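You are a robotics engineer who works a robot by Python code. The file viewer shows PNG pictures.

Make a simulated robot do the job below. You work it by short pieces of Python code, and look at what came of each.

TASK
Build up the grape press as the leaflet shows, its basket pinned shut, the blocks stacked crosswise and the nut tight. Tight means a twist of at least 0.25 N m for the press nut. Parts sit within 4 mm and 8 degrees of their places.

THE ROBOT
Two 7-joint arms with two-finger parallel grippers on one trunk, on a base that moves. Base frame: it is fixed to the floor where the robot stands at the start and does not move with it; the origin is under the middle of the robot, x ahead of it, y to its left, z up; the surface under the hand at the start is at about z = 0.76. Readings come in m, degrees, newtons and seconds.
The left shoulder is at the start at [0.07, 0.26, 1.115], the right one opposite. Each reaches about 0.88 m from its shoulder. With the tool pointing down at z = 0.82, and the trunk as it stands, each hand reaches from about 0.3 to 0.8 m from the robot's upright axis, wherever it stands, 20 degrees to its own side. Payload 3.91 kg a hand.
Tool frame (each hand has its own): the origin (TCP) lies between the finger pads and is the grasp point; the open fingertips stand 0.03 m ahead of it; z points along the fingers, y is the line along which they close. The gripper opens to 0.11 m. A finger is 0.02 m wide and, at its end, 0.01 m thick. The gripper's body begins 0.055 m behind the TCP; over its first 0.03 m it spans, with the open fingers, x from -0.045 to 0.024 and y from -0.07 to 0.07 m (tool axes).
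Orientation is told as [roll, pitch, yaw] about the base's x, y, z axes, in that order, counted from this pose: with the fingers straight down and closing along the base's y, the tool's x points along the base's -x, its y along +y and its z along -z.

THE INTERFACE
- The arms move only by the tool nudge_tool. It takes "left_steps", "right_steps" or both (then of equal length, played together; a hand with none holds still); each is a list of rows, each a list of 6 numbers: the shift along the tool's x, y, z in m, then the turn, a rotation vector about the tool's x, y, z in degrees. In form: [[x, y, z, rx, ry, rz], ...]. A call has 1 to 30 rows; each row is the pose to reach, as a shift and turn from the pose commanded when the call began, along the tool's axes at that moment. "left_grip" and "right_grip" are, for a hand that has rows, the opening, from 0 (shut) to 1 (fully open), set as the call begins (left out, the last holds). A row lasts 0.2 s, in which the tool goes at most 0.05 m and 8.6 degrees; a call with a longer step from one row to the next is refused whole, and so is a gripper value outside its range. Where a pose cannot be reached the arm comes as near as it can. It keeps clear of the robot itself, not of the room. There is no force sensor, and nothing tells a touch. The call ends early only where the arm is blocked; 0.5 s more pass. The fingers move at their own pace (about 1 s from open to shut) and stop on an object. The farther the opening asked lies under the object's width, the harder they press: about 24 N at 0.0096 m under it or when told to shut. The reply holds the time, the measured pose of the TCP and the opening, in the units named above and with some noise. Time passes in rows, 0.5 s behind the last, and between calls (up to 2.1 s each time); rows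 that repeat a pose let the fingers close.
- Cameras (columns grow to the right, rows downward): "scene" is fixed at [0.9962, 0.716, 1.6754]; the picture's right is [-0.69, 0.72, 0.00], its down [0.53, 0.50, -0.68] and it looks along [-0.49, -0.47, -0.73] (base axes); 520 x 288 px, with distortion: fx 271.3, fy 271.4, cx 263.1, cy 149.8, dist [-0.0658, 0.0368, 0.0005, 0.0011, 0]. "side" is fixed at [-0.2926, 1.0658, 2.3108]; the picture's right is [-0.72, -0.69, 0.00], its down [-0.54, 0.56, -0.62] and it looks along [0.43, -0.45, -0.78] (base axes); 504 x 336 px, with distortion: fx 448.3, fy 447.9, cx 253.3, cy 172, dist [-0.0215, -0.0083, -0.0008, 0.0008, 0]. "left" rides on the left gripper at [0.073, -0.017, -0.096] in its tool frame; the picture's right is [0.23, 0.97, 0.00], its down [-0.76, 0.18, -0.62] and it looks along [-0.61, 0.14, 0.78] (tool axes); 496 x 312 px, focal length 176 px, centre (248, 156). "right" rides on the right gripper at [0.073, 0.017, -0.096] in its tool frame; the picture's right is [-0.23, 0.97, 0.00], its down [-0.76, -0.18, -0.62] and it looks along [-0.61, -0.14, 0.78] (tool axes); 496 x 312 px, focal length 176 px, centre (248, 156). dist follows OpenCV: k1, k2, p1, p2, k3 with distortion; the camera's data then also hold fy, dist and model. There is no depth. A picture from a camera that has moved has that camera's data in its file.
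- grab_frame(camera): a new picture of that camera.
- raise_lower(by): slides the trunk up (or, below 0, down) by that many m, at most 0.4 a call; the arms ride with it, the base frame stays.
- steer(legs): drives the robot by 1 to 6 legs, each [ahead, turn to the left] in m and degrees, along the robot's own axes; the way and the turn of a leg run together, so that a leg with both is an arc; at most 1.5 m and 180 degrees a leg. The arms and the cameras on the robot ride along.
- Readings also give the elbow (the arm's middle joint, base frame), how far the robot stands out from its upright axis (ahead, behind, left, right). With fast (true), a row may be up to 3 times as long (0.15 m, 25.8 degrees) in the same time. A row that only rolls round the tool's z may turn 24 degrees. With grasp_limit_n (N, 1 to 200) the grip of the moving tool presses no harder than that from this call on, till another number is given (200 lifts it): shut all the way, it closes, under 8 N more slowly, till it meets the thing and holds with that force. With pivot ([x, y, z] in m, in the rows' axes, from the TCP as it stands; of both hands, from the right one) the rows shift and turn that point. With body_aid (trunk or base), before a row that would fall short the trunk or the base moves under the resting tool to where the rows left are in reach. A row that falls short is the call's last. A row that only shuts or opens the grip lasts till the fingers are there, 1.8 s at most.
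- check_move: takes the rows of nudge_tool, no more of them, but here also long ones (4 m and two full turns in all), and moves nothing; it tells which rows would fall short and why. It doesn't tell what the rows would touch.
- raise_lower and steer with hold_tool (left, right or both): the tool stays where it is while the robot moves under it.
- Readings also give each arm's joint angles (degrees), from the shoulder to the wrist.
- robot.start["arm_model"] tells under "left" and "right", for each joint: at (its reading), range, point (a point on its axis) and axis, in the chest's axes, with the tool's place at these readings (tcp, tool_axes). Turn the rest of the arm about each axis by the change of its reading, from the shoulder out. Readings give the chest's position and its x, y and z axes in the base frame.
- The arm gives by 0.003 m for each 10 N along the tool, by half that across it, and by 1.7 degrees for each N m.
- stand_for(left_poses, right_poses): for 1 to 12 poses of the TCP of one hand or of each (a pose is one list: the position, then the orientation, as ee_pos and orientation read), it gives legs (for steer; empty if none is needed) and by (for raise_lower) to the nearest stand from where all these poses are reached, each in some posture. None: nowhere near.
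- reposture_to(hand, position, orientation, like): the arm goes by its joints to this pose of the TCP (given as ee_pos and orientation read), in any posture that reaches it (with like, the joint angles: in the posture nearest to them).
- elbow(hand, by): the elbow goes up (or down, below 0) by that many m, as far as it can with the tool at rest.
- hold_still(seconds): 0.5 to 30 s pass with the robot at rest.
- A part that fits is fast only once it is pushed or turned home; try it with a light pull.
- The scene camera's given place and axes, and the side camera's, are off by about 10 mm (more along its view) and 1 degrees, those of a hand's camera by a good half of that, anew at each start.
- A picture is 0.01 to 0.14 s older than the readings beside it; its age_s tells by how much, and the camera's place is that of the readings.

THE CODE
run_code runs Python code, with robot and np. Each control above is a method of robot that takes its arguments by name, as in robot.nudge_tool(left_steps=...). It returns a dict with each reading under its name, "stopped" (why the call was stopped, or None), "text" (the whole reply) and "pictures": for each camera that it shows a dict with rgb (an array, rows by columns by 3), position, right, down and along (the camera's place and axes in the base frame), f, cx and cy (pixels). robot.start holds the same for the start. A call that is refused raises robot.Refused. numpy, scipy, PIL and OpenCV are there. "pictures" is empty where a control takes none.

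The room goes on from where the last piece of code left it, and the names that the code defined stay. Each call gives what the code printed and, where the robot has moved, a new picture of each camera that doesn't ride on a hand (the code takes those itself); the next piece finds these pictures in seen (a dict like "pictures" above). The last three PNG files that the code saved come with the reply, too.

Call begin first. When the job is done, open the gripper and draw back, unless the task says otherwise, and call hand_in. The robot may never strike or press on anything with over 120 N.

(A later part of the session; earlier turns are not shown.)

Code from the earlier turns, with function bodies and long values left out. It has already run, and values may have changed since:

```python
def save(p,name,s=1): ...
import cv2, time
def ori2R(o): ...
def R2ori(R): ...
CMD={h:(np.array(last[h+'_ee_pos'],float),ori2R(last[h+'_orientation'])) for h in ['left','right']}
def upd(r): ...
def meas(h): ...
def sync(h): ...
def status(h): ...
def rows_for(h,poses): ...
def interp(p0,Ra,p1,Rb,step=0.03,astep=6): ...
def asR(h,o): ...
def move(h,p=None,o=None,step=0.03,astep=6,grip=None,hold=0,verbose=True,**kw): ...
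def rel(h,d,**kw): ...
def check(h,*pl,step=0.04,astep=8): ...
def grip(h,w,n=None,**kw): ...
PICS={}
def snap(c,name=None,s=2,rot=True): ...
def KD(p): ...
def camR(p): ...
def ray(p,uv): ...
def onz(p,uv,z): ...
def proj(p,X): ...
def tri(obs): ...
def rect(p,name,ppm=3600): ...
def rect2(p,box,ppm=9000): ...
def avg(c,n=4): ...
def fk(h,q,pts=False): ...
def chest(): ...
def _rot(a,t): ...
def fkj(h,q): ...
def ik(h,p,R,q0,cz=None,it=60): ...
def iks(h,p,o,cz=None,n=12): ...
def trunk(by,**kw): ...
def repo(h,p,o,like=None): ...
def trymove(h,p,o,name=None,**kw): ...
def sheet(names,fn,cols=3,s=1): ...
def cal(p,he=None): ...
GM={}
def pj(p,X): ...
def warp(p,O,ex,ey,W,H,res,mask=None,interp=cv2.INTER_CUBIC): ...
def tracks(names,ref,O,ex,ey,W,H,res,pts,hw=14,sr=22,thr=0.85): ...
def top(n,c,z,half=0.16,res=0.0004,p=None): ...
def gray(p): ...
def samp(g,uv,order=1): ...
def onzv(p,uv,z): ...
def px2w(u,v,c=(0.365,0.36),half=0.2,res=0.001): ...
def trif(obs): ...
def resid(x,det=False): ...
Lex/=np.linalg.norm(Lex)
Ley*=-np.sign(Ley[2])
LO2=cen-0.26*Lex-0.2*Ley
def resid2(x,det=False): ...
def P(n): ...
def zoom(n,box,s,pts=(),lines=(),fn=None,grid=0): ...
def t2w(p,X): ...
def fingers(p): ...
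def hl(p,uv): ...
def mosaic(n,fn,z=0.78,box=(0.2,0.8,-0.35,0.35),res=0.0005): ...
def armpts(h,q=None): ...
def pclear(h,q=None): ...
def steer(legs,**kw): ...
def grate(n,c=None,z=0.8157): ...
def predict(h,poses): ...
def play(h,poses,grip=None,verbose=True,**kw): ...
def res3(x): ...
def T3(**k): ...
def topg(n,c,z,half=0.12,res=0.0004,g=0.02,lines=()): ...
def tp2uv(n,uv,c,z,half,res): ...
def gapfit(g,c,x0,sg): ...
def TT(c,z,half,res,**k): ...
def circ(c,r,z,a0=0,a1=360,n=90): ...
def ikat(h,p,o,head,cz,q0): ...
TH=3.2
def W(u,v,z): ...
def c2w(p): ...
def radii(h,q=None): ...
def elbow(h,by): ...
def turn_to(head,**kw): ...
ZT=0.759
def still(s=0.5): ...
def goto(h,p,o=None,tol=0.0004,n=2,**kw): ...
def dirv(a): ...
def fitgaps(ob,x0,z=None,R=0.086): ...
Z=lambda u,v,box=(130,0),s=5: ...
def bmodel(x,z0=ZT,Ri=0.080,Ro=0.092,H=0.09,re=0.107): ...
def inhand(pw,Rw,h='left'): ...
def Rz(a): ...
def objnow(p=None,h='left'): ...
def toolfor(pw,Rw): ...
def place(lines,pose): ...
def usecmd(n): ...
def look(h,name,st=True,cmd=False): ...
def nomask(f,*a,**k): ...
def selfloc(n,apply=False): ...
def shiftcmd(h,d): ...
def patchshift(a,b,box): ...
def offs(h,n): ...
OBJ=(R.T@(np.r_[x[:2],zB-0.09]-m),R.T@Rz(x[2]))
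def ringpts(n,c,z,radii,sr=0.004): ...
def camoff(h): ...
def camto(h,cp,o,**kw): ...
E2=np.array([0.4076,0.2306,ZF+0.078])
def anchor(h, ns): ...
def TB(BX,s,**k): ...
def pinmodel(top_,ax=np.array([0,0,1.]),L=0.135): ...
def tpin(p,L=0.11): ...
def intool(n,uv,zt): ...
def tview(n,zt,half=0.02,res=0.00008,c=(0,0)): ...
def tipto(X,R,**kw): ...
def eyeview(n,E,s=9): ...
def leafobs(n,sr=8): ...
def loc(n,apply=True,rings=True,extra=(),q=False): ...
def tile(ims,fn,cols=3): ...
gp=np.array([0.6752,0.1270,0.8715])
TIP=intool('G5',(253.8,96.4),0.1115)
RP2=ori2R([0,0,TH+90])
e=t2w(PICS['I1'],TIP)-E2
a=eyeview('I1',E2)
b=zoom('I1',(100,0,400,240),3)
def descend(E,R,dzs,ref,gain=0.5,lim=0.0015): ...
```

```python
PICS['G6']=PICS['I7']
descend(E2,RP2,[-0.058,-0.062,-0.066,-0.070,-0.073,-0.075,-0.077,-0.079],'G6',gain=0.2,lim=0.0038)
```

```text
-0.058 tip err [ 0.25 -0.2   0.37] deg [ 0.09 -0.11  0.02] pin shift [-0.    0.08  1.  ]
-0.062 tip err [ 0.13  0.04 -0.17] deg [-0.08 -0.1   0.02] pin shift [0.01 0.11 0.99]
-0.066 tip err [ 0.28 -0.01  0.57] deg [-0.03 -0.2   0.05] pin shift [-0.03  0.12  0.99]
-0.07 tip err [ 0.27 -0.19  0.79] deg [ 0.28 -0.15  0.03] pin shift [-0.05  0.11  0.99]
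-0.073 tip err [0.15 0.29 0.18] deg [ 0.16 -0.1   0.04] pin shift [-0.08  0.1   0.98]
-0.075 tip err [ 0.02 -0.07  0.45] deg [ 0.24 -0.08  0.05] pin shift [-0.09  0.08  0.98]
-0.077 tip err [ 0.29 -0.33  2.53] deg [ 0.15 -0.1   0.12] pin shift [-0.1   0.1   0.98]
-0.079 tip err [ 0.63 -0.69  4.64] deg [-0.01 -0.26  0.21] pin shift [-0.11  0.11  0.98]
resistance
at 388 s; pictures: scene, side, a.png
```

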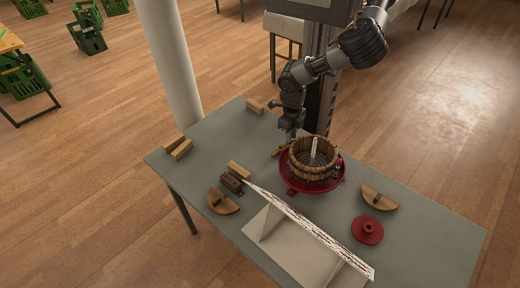

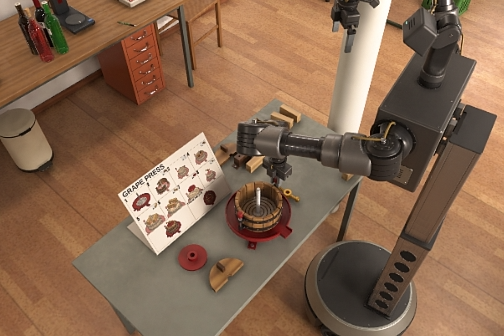

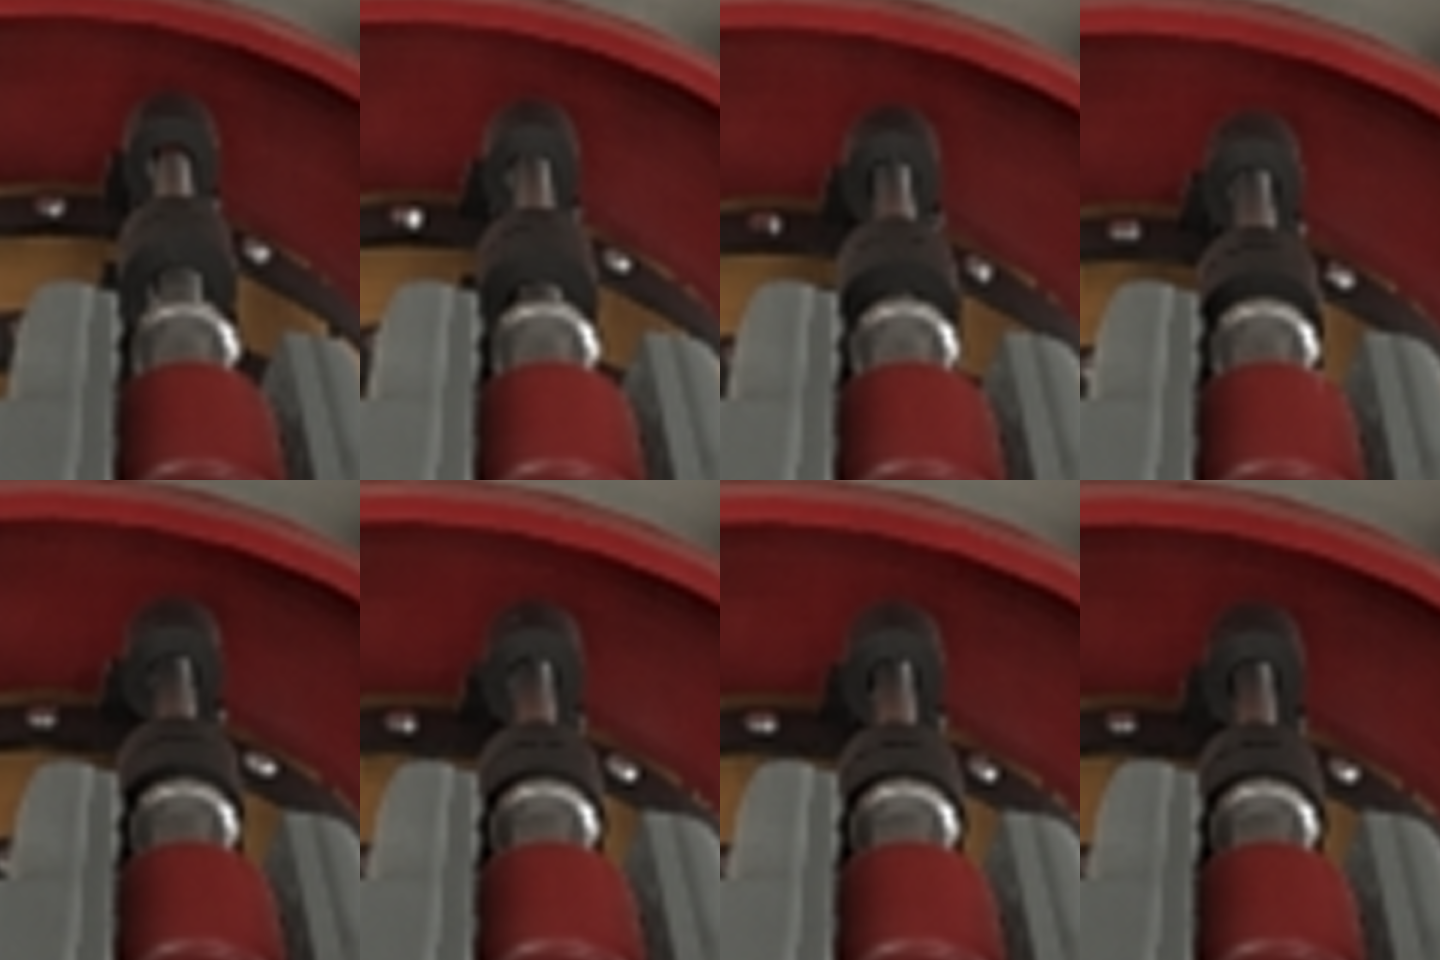

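```python
tipto(E2+[0,0,-0.0752],RP2,step=0.004,verbose=False)
grip('left',0.045)
rel('left',[0,0,0.06],step=0.015);look('left','J2',cmd=True);loc('J2')
zoom('J2',(130,30,380,210),5,fn='b.png')
rel('left',[0,0,0.06]);move('left',[0.41,0.33,1.06],[0,0,-190],grip=0.1/0.11);move('left',[0.36,0.55,1.04],[0,0,-100])
views=[([0.34,0.64,0.92],[0,0,-90]),([0.35,0.64,0.92],[0,0,0]),([0.42,0.66,0.92],[0,0,20]),([0.44,0.64,0.93],[0,0,-70]),([0.38,0.64,0.93],[0,0,-170])]
for i,(p,o) in enumerate(views):
    move('left',p,o);look('left','S%d'%i)
anchor('left',['S%d'%i for i in range(5)])
sheet(['S%d'%i for i in range(5)],'a.png',3)
```

```text
left t 389.1 pos [0.409  0.2263 0.9233] ori [-0.1 -0.2 93.1] w 0.045 q [81.0, 13.3, -125.3, 96.4, -53.7, -12.7, -107.3] err mm [ 0.2 -4.6  0.2] stop None
left t 390.7 pos [0.4084 0.2262 0.9834] ori [-0.1 -0.2 93.1] w 0.045 q [87.5, 15.0, -122.1, 104.4, -58.7, -10.1, -101.8] err mm [-0.4 -4.7  0.3] stop None
J2 true-assumed mm [-0.47 -1.03  0.04] deg [ 0.06 -0.1  -0.05] n 18 172 res 0.06
left t 392.1 pos [0.4094 0.2289 1.0437] ori [-0.3 -0.2 93.1] w 0.045 q [94.2, 16.6, -118.7, 110.7, -62.9, -5.7, -97.3] err mm [ 0.6 -2.   0.6] stop None
left t 395.1 pos [0.4097 0.3266 1.0587] ori [ -0.1  -0.2 170.4] w 0.1001 q [94.4, 32.0, -115.0, 111.0, -67.7, -4.3, -34.5] err mm [-0.3 -3.4 -1.3] stop None
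left t 398.7 pos [0.3606 0.5464 1.0405] ori [ -0.1  -0.2 -99.8] w 0.1001 q [92.4, 59.7, -115.1, 99.1, -67.1, -2.2, 16.6] err mm [ 0.6 -3.6  0.5] stop None
left t 400.6 pos [0.3392 0.6358 0.92  ] ori [ -0.1   0.  -89.9] w 0.1001 q [76.1, 57.8, -118.3, 73.4, -49.5, 3.4, 6.7] err mm [-0.8 -4.2  0. ] stop None
left t 404.4 pos [0.3506 0.6367 0.9211] ori [-0.1  0.   0. ] w 0.1001 q [66.6, 58.0, -98.8, 69.2, -58.9, -1.6, 89.6] err mm [ 0.6 -3.3  1.1] stop None
left t 406.3 pos [0.4205 0.6573 0.9205] ori [ 0.   0.  19.9] w 0.1001 q [67.9, 43.5, -97.1, 39.7, -63.2, 6.4, 96.5] err mm [ 0.5 -2.7  0.5] stop None
left t 410.2 pos [0.4395 0.6379 0.9313] ori [ -0.2   0.  -69.9] w 0.1001 q [77.3, 40.6, -122.8, 47.7, -51.6, 18.4, 24.4] err mm [-0.5 -2.1  1.3] stop None
left t 414.5 pos [0.3798 0.6379 0.9306] ori [  -0.1   -0.1 -169.9] w 0.1001 q [80.8, 50.9, -126.7, 66.9, -46.8, 10.1, -70.1] err mm [-0.2 -2.1  0.6] stop None
anchor [ 0.05 -2.49  0.63] [-0.    0.09  0.02] sd [0.73 0.87 0.53]
at 415 s; pictures: scene, side, b.png, a.png
```

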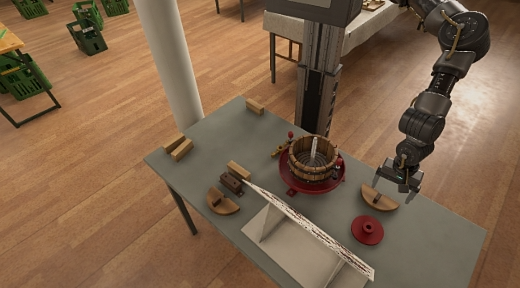

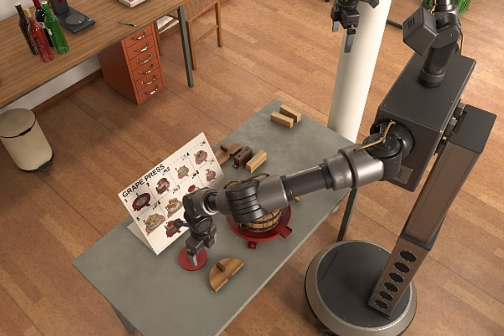

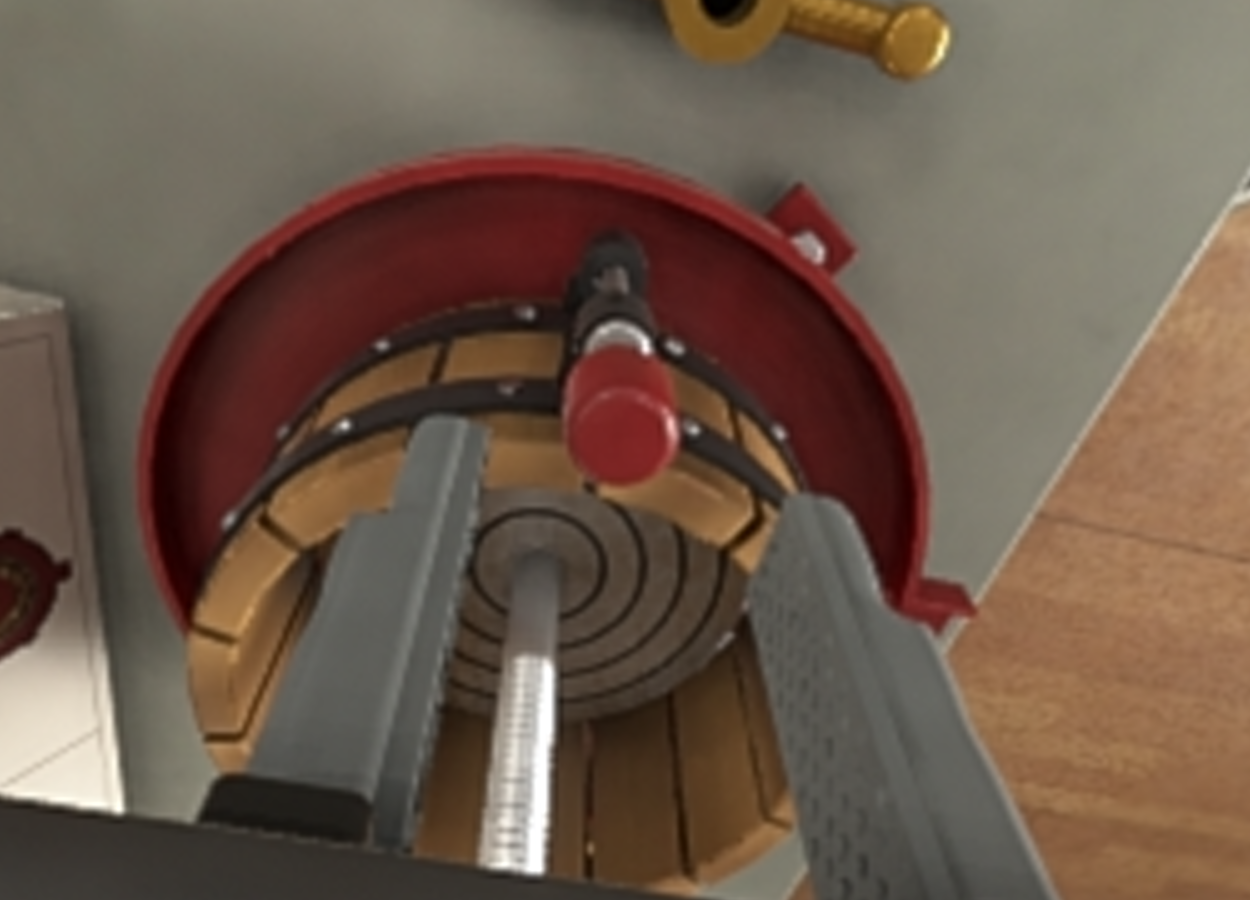

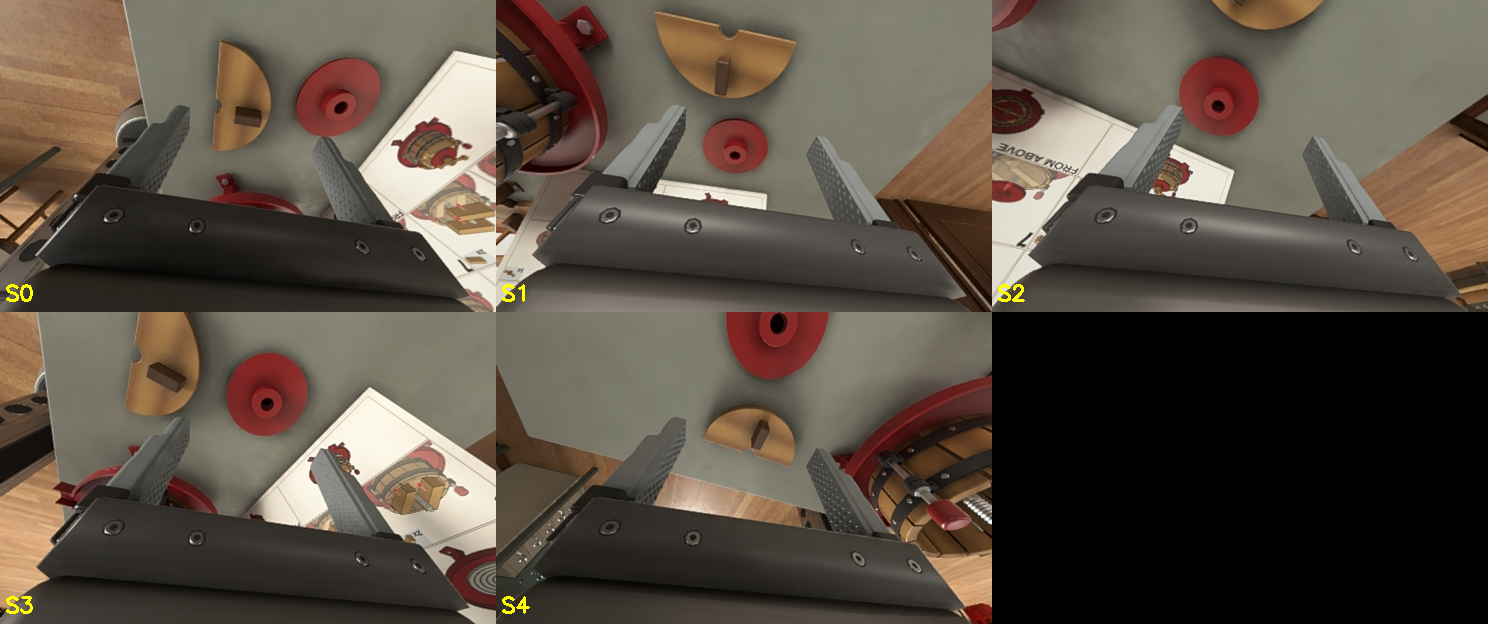

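```python
X=[]
for n in ['S0','S2','S3']: X.append(loc(n,rings=False,apply=False))
d=np.mean(X,0)[:3];print(d)
def shiftpics(ns,d):
    for n in ns:
        p=PICS[n];p['cmd']=(p['cmd'][0]+d,p['cmd'][1]);usecmd(n)
shiftpics(['S%d'%i for i in range(5)],d);shiftcmd('left',d)
for n in ['S0','S2','S3']: loc(n,rings=False)
tile([topg(n,(0.335,0.62),0.774,0.09,0.00035,g=0.01) for n in ['S0','S1','S3','S4']]+[topg(n,(0.465,0.65),0.765,0.09,0.00035,g=0.01) for n in ['S0','S3']],'a.png')
```

```text
S0 true-assumed mm [-0.09 -0.48 -1.35] deg [-0.    0.02 -0.02] n 15 0 res 0.1
S2 true-assumed mm [1.11 1.36 0.6 ] deg [-0.08  0.05 -0.15] n 14 0 res 0.12
S3 true-assumed mm [ 0.21  0.4  -1.17] deg [-0.49 -0.02  0.14] n 16 0 res 0.12
[ 0.0004  0.0004 -0.0006]
S0 true-assumed mm [-0.6  -0.54 -0.75] deg [ 0.06 -0.   -0.11] n 15 0 res 0.09
S2 true-assumed mm [0.79 0.89 1.45] deg [-0.06  0.1  -0.15] n 14 0 res 0.09
S3 true-assumed mm [-0.32 -0.14 -0.34] deg [-0.41 -0.02  0.14] n 16 0 res 0.15
at 415 s; pictures: a.png
```

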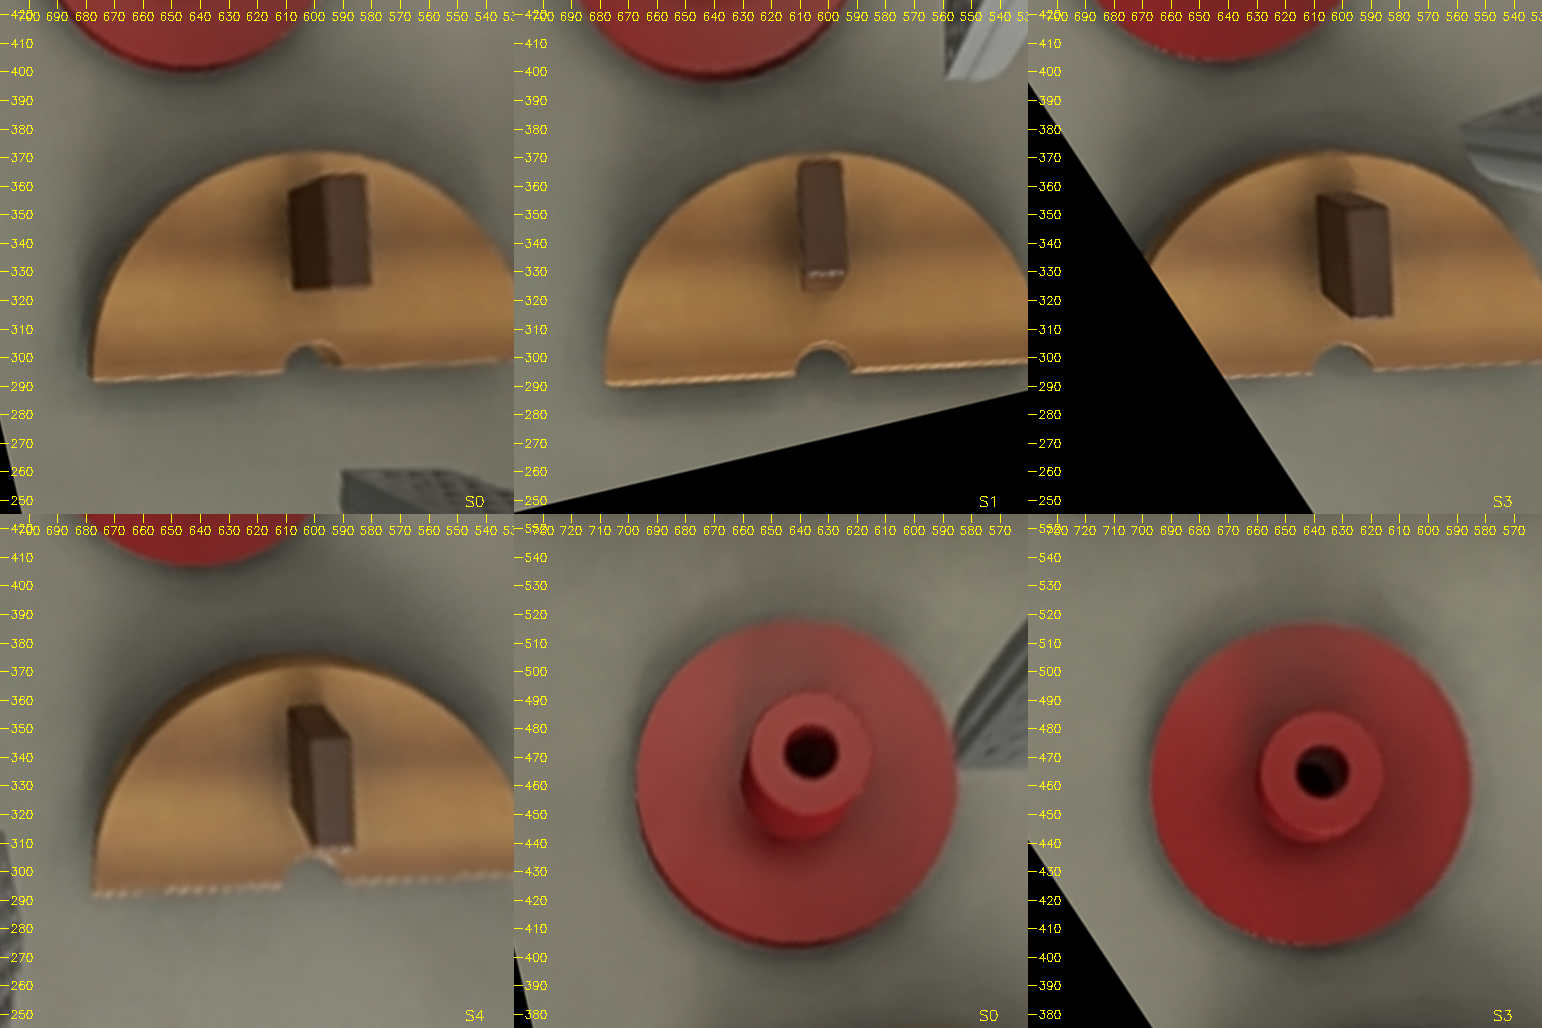

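```python
cS=((0.335,0.62),0.774,0.09,0.00035)
H4=[TT(*cS,S0=a,S1=b,S3=c,S4=d) for a,b,c,d in zip([(326,176),(366,175),(372,287),(332,289)],[(283,161),(329,160),(334,272),(292,274)],[(321,208),(360,207),(366,316),(326,318)],[(309,225),(350,224),(355,334),(315,336)])]
for h in H4: print(h)
print('corner',TT(*cS,S0=(93,381),S1=(92,384),S4=(93,381)))
cQ=((0.465,0.65),0.765,0.09,0.00035)
print('plate hole',TT(*cQ,S0=(297,238),S3=(295,257)), T3(S0=(341,107),S1=(239,155),S2=(226,105.5),S3=(267,92),S4=(282,11)))
tile([topg(n,(0.615,0.135),0.80,0.075,0.0003,g=0.01) for n in ['Q0','Q1','Q2','Q3','N7','N8']],'a.png')
tile([topg(n,(0.40,0.165),0.78,0.075,0.0003,g=0.01) for n in ['I1','L3','L10','R2','R3','L6']],'b.png')
```

```text
(array([0.3578, 0.6106, 0.8039]), [[0.1, -0.2], [-1.0, 0.1], [0.4, -0.4], [-0.4, 0.4]])
(array([0.3581, 0.5974, 0.8028]), [[-0.1, -0.0], [-0.0, -0.0], [0.4, 0.2], [-0.1, 0.2]])
(array([0.3239, 0.5956, 0.8024]), [[0.1, -0.1], [-0.3, 0.1], [0.1, -0.2], [-0.0, 0.2]])
(array([0.3233, 0.6082, 0.8028]), [[0.1, -0.2], [-0.6, 0.1], [0.1, -0.3], [-0.1, 0.2]])
corner (array([0.2911, 0.6776, 0.7734]), [[-0.4, -0.3], [-0.5, 0.4], [-0.1, 0.0]])
plate hole (array([0.4599, 0.6414, 0.7837]), [[-0.1, 0.1], [0.1, -0.1]]) (array([0.4609, 0.6417, 0.7812]), [[-0.6, -0.2], [-0.9, 0.2], [-0.4, 0.7], [0.3, -0.3], [-1.3, 0.7]])
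at 415 s; pictures: a.png, b.png
```

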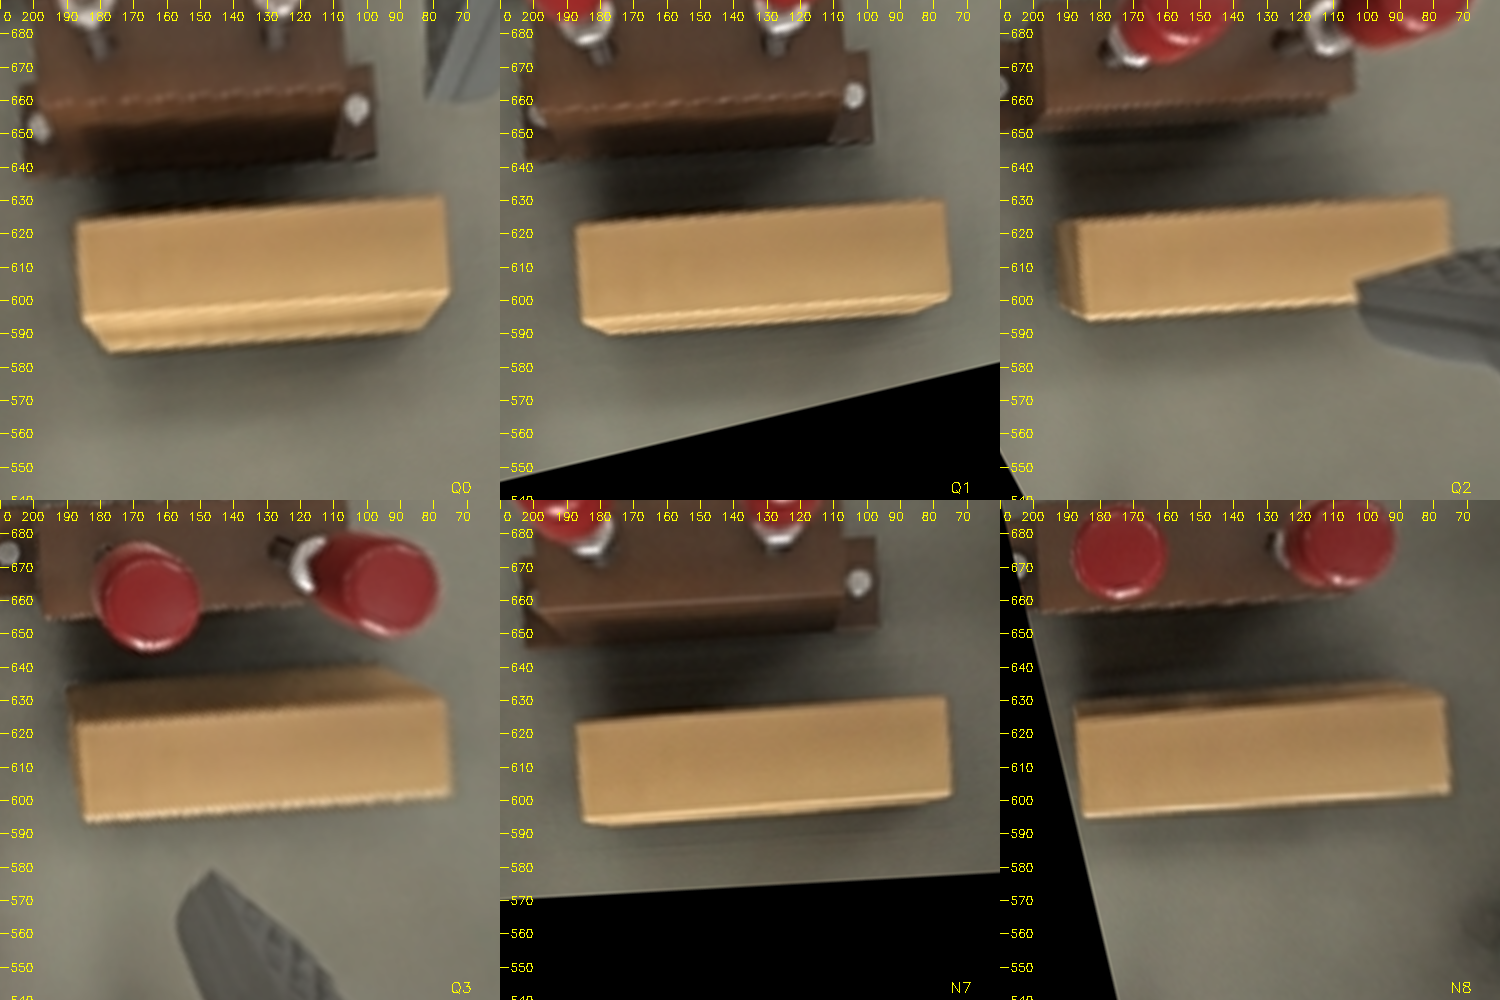

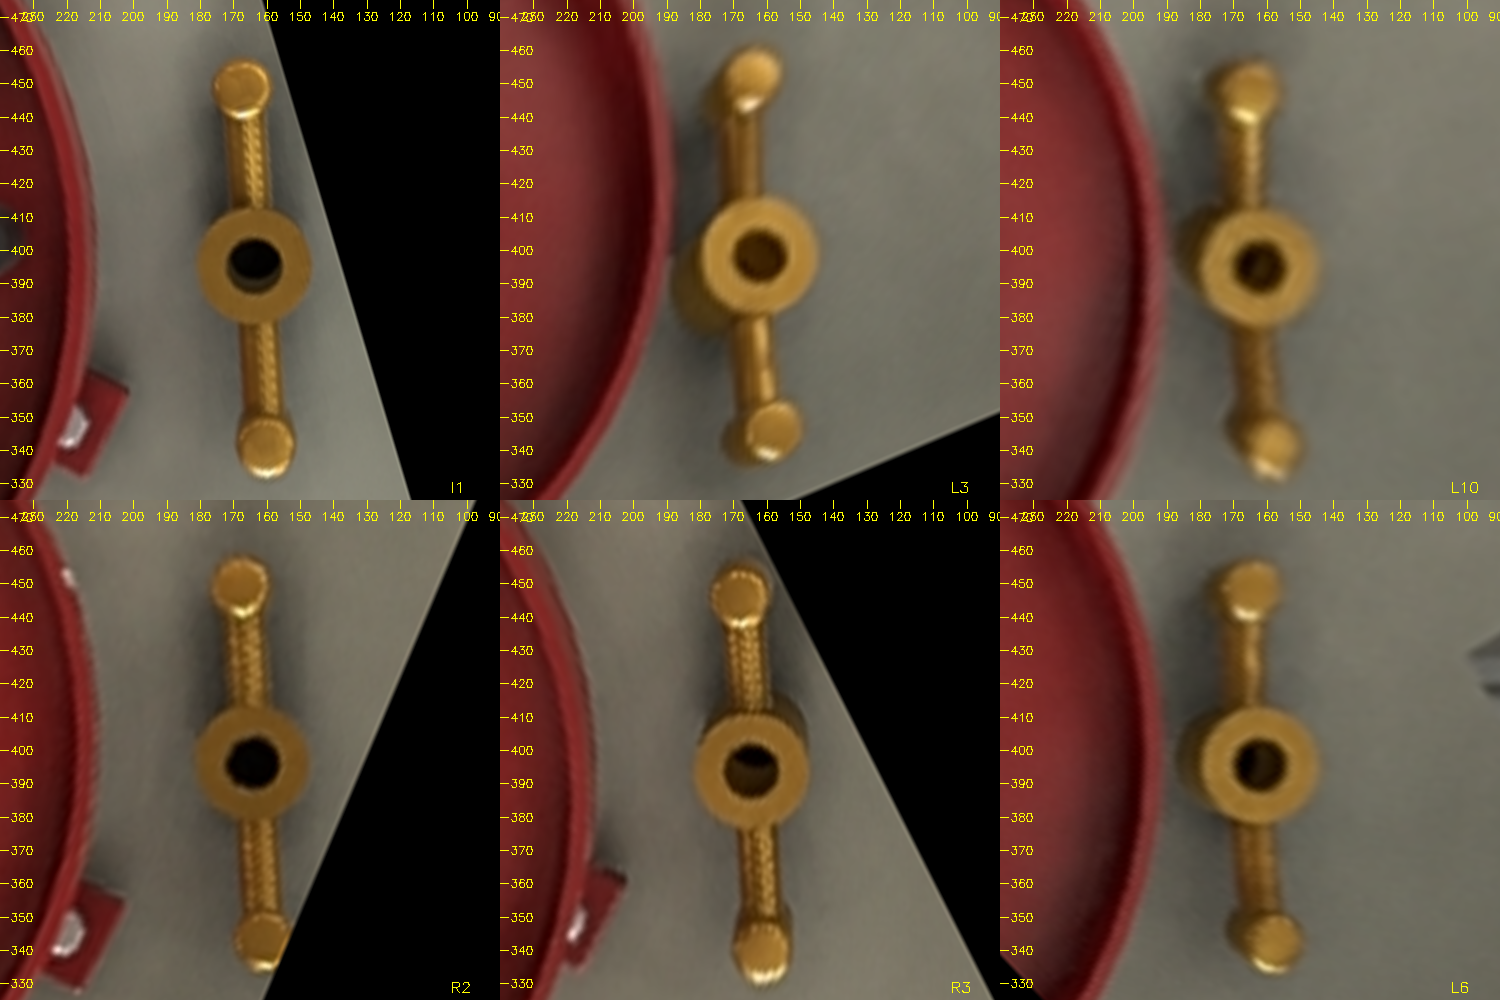

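```python
move('left',[0.42,0.64,1.02],[0,0,-60]);move('left',[0.52,0.62,1.0],[0,-35,0])
ns=[]
for i,(p,o) in enumerate([([0.585,0.655,0.985],[0,-50,0]),([0.587,0.62,0.982],[0,-50,5]),([0.588,0.585,0.98],[0,-48,0]),([0.59,0.56,0.983],[0,-50,-6]),([0.59,0.52,0.98],[0,-46,-10]),([0.555,0.51,0.94],[0,-25,-25]),([0.55,0.50,0.935],[0,-22,-35])]):
    move('left',p,o,verbose=False);n='P%d'%i;look('left',n,cmd=True);loc(n,rings=False);loc(n,rings=False,q=True);ns.append(n)
def merge(ns,box,res=0.0001):
    x0,y0,x1,y1=box;O=LO2+x0*0.001*Lex+y0*0.001*Ley;W_=int((x1-x0)*0.001/res);H=int((y1-y0)*0.001/res);acc=0;wt=0
    for n in ns:
        p=P(n);im,ok=warp(p,O,Lex,Ley,W_,H,res,GM['left'],cv2.INTER_LANCZOS4)
        c=O+(x1-x0)*0.0005*Lex+(y1-y0)*0.0005*Ley;uv=pj(p,np.array([c,c+0.001*Lex,c+0.001*Ley]))[0];s=np.linalg.svd(uv[1:]-uv[0])[1].min()
        w=ok*s**6;im=im.astype(float);im=im/np.percentile(im[ok],85)*220 if ok.any() else im;acc=acc+im*w[...,None];wt=wt+w
    im=acc/np.maximum(wt,1e-9)[...,None];im=im+1.2*(im-cv2.GaussianBlur(im,(0,0),5))
    return np.clip(im,0,255).astype(np.uint8)
M5=merge(ns[:4],(50,160,155,252));M6=merge(ns[:5],(150,160,255,252));MT=merge(ns[4:]+['H1','H','J1'],(310,255,400,345))
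tile([M5],'a.png');tile([M6],'b.png');tile([MT],'c.png')
```

```text
left t 419.3 pos [0.4197 0.6379 1.0205] ori [  0.3   0.  -59.9] w 0.1001 q [79.8, 52.6, -98.6, 62.8, -71.9, 1.9, 28.9] err mm [-0.3 -2.1  0.5] stop None
left t 422.1 pos [0.5205 0.6179 1.0007] ori [  0. -35.   0.] w 0.1001 q [59.4, 57.6, -77.3, 72.1, -36.6, -8.3, 82.7] err mm [ 0.5 -2.1  0.7] stop None
P0 true-assumed mm [-0.82 -0.4   2.38] deg [-0.17  0.15  0.1 ] n 33 0 res 0.09
P1 true-assumed mm [-0.69 -0.25  1.45] deg [-0.11  0.04  0.  ] n 36 0 res 0.08
P2 true-assumed mm [-0.41 -0.22  1.11] deg [ 0.04 -0.19  0.08] n 40 0 res 0.08
P3 true-assumed mm [-0.93 -0.33  1.14] deg [ 0.08  0.05 -0.13] n 47 0 res 0.12
P4 true-assumed mm [-0.15 -0.04  1.87] deg [ 0.02 -0.07  0.11] n 50 0 res 0.1
P5 true-assumed mm [-0.23  0.2   1.01] deg [-0.18  0.05 -0.02] n 55 0 res 0.11
P6 true-assumed mm [ 0.37 -0.52  1.35] deg [-0.04  0.18 -0.1 ] n 49 0 res 0.09
at 433 s; pictures: scene, side, a.png, b.png, c.png
```

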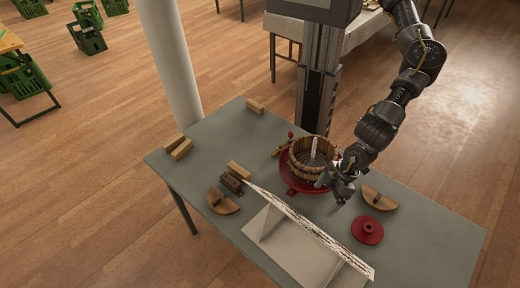

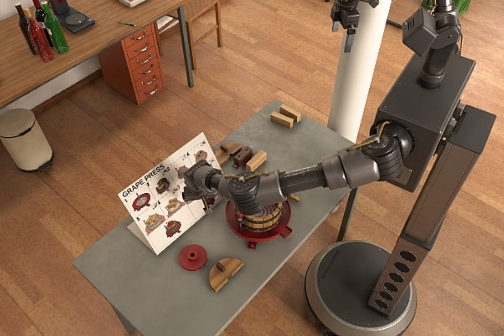

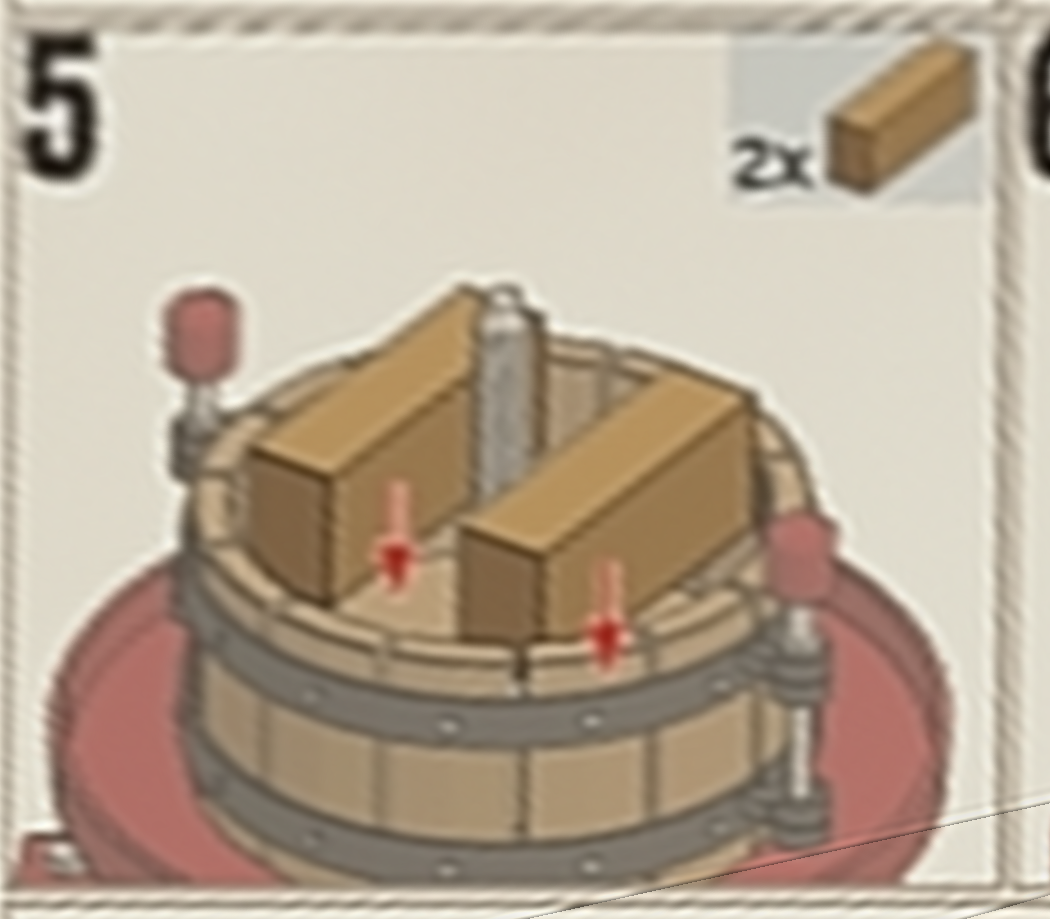

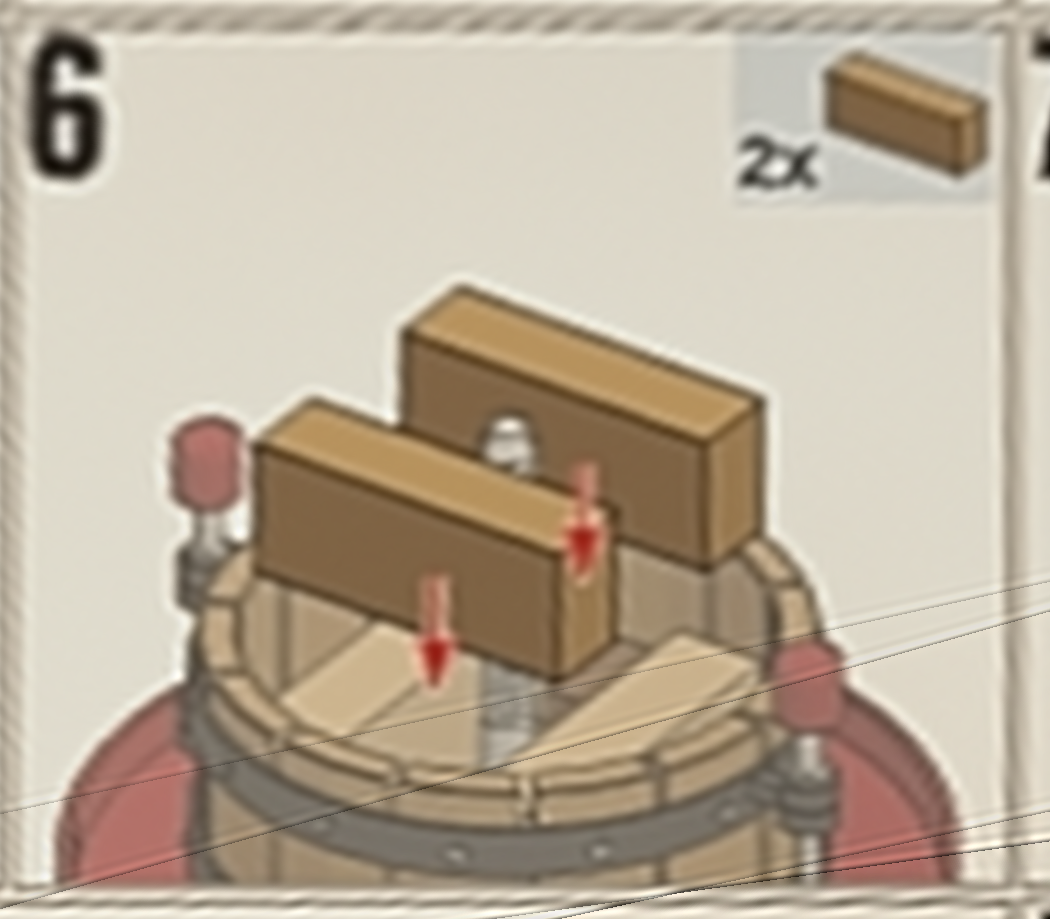

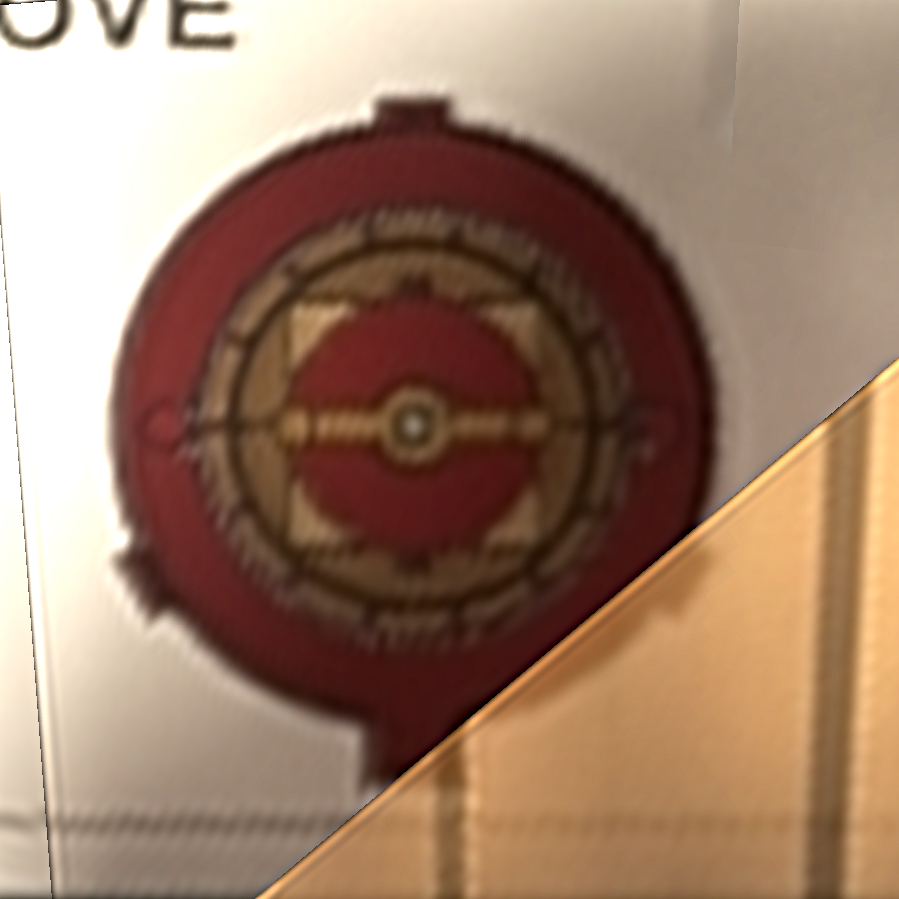

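```python
def box(x0,x1,y0,y1,z): return np.array([[x0,y0,z],[x1,y0,z],[x1,y1,z],[x0,y1,z],[x0,y0,z]])
LID=[np.r_[circ((0,0),0.0772,0.015,-89.6,89.6),circ((0,0),0.0105,0.015,87,-87,16),circ((0,0),0.0772,0.015,-89.6,0,1)],box(0.029,0.0635,-0.0065,0.0065,0.044)]
def lean(th): 
    t=np.radians(th);return np.array([[np.cos(t),0,-np.sin(t)],[0,-1,0],[-np.sin(t),0,-np.cos(t)]]).T
def graspdef(tip,Rt):
    global OBJ
    p=np.array(tip)-0.03*Rt[:,2];OBJ=(Rt.T@(-p),Rt.T)
graspdef([0.046,0,0.026],lean(14))
lid=(np.array([0.2943,0.6008,ZT]),Rz(3.0))
t=toolfor(*lid);print(t[0],R2ori(t[1]))
move('left',[0.50,0.56,1.02],[0,-10,-40]);move('left',[0.40,0.62,0.97],[0,0,-140],grip=0.04/0.11)
move('left',t[0]+[0,0,0.045],t[1]);look('left','G1',cmd=True);offs('left','G1')
zoom('G1',(130,0,380,210),5,lines=place(LID,lid),fn='a.png');
```

```text
[0.3475 0.6036 0.8141] [   0.  -14. -177.]
left t 434.1 pos [0.4991 0.5592 1.0188] ori [  0.2  -9.9 -40. ] w 0.1001 q [79.8, 45.4, -97.2, 62.9, -65.5, 5.5, 56.3] err mm [-0.9 -0.8 -1.2] stop None
left t 438.1 pos [0.3999 0.6195 0.9707] ori [  -0.1    0.  -140.1] w 0.0398 q [85.6, 51.5, -122.8, 71.5, -54.6, 8.1, -38.8] err mm [-0.1 -0.5  0.7] stop None
left t 440.1 pos [0.3479 0.6017 0.8591] ori [   0.1  -13.8 -177.1] w 0.0398 q [70.2, 38.9, -127.6, 52.0, -53.5, 18.0, -77.9] err mm [ 0.4 -1.9 -0. ] stop None
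read-cmd mm [-0.8  0.7  1. ] [ 0.6 -1.7  0.2] deg [-0.1  -0.06 -0.1 ] [-0.09 -0.2   0.02]
at 441 s; pictures: scene, side, a.png
```

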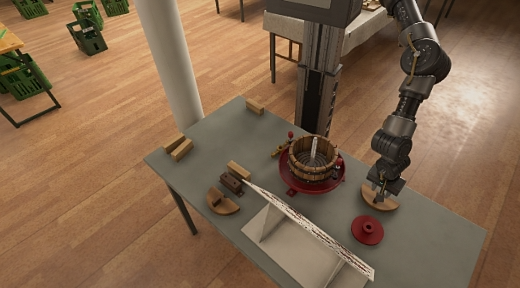

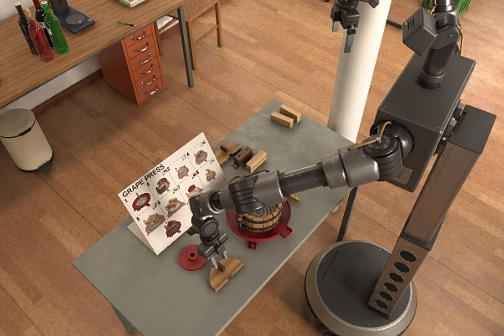

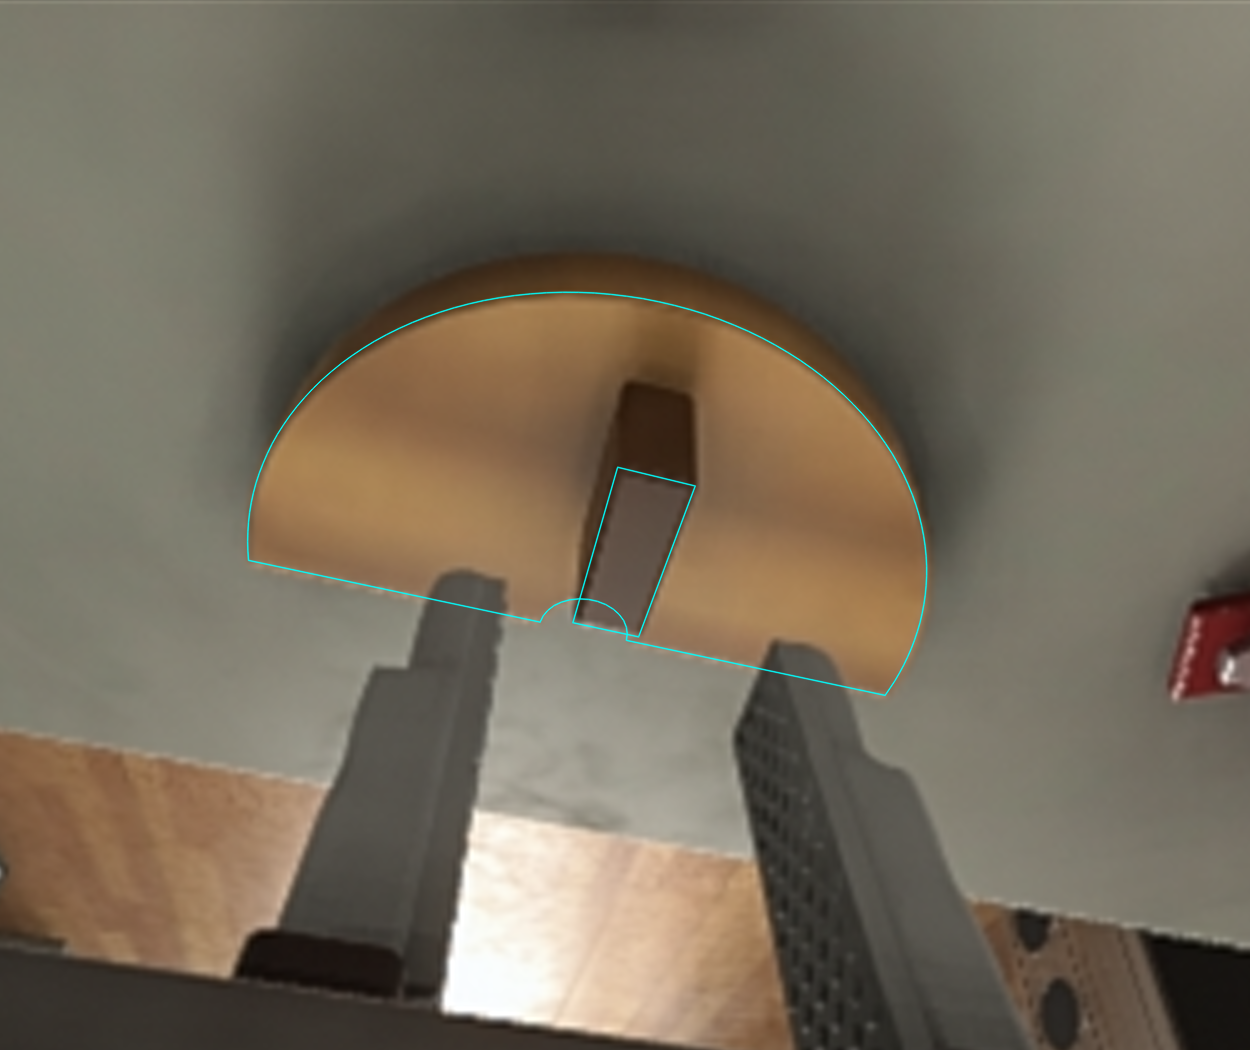

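```python
move('left',*t,step=0.012,hold=1)
grip('left',0.021);grip('left',0.0,n=35)
look('left','G2',cmd=True)
rel('left',[0,0,0.02],step=0.007);rel('left',[0,0,0.08],step=0.02)
look('left','G3',cmd=True)
tile([zoom(n,(140,40,360,190),6,lines=place(LID,objnow(PICS[n]))) for n in ['G2','G3']],'a.png',1)
```

```text
left t 441.8 pos [0.3482 0.6033 0.8151] ori [   0.1  -13.8 -177. ] w 0.0398 q [62.9, 32.5, -129.6, 37.8, -49.3, 24.5, -79.6] err mm [ 0.7 -0.3  1. ] stop None
left t 442.8 pos [0.3482 0.6032 0.8148] ori [   0.1  -13.8 -177. ] w 0.0207 q [62.8, 32.4, -129.7, 37.6, -49.2, 24.7, -79.7] err mm [ 0.7 -0.4  0.7] stop None
left t 443.8 pos [0.3483 0.6034 0.8146] ori [   0.1  -13.9 -177. ] w 0.0134 q [62.7, 32.3, -129.8, 37.4, -49.2, 24.8, -79.7] err mm [ 0.8 -0.2  0.5] stop None
left t 445.4 pos [0.3484 0.6018 0.8341] ori [   0.1  -13.8 -177. ] w 0.0134 q [66.2, 35.9, -128.1, 45.1, -51.3, 20.7, -79.0] err mm [ 0.9 -1.8 -0. ] stop None
left t 446.8 pos [0.3473 0.6034 0.9138] ori [   0.1  -13.8 -177. ] w 0.0134 q [77.8, 44.6, -125.8, 63.3, -59.5, 13.9, -76.5] err mm [-0.2 -0.2 -0.3] stop None
at 447 s; pictures: scene, side, a.png
```

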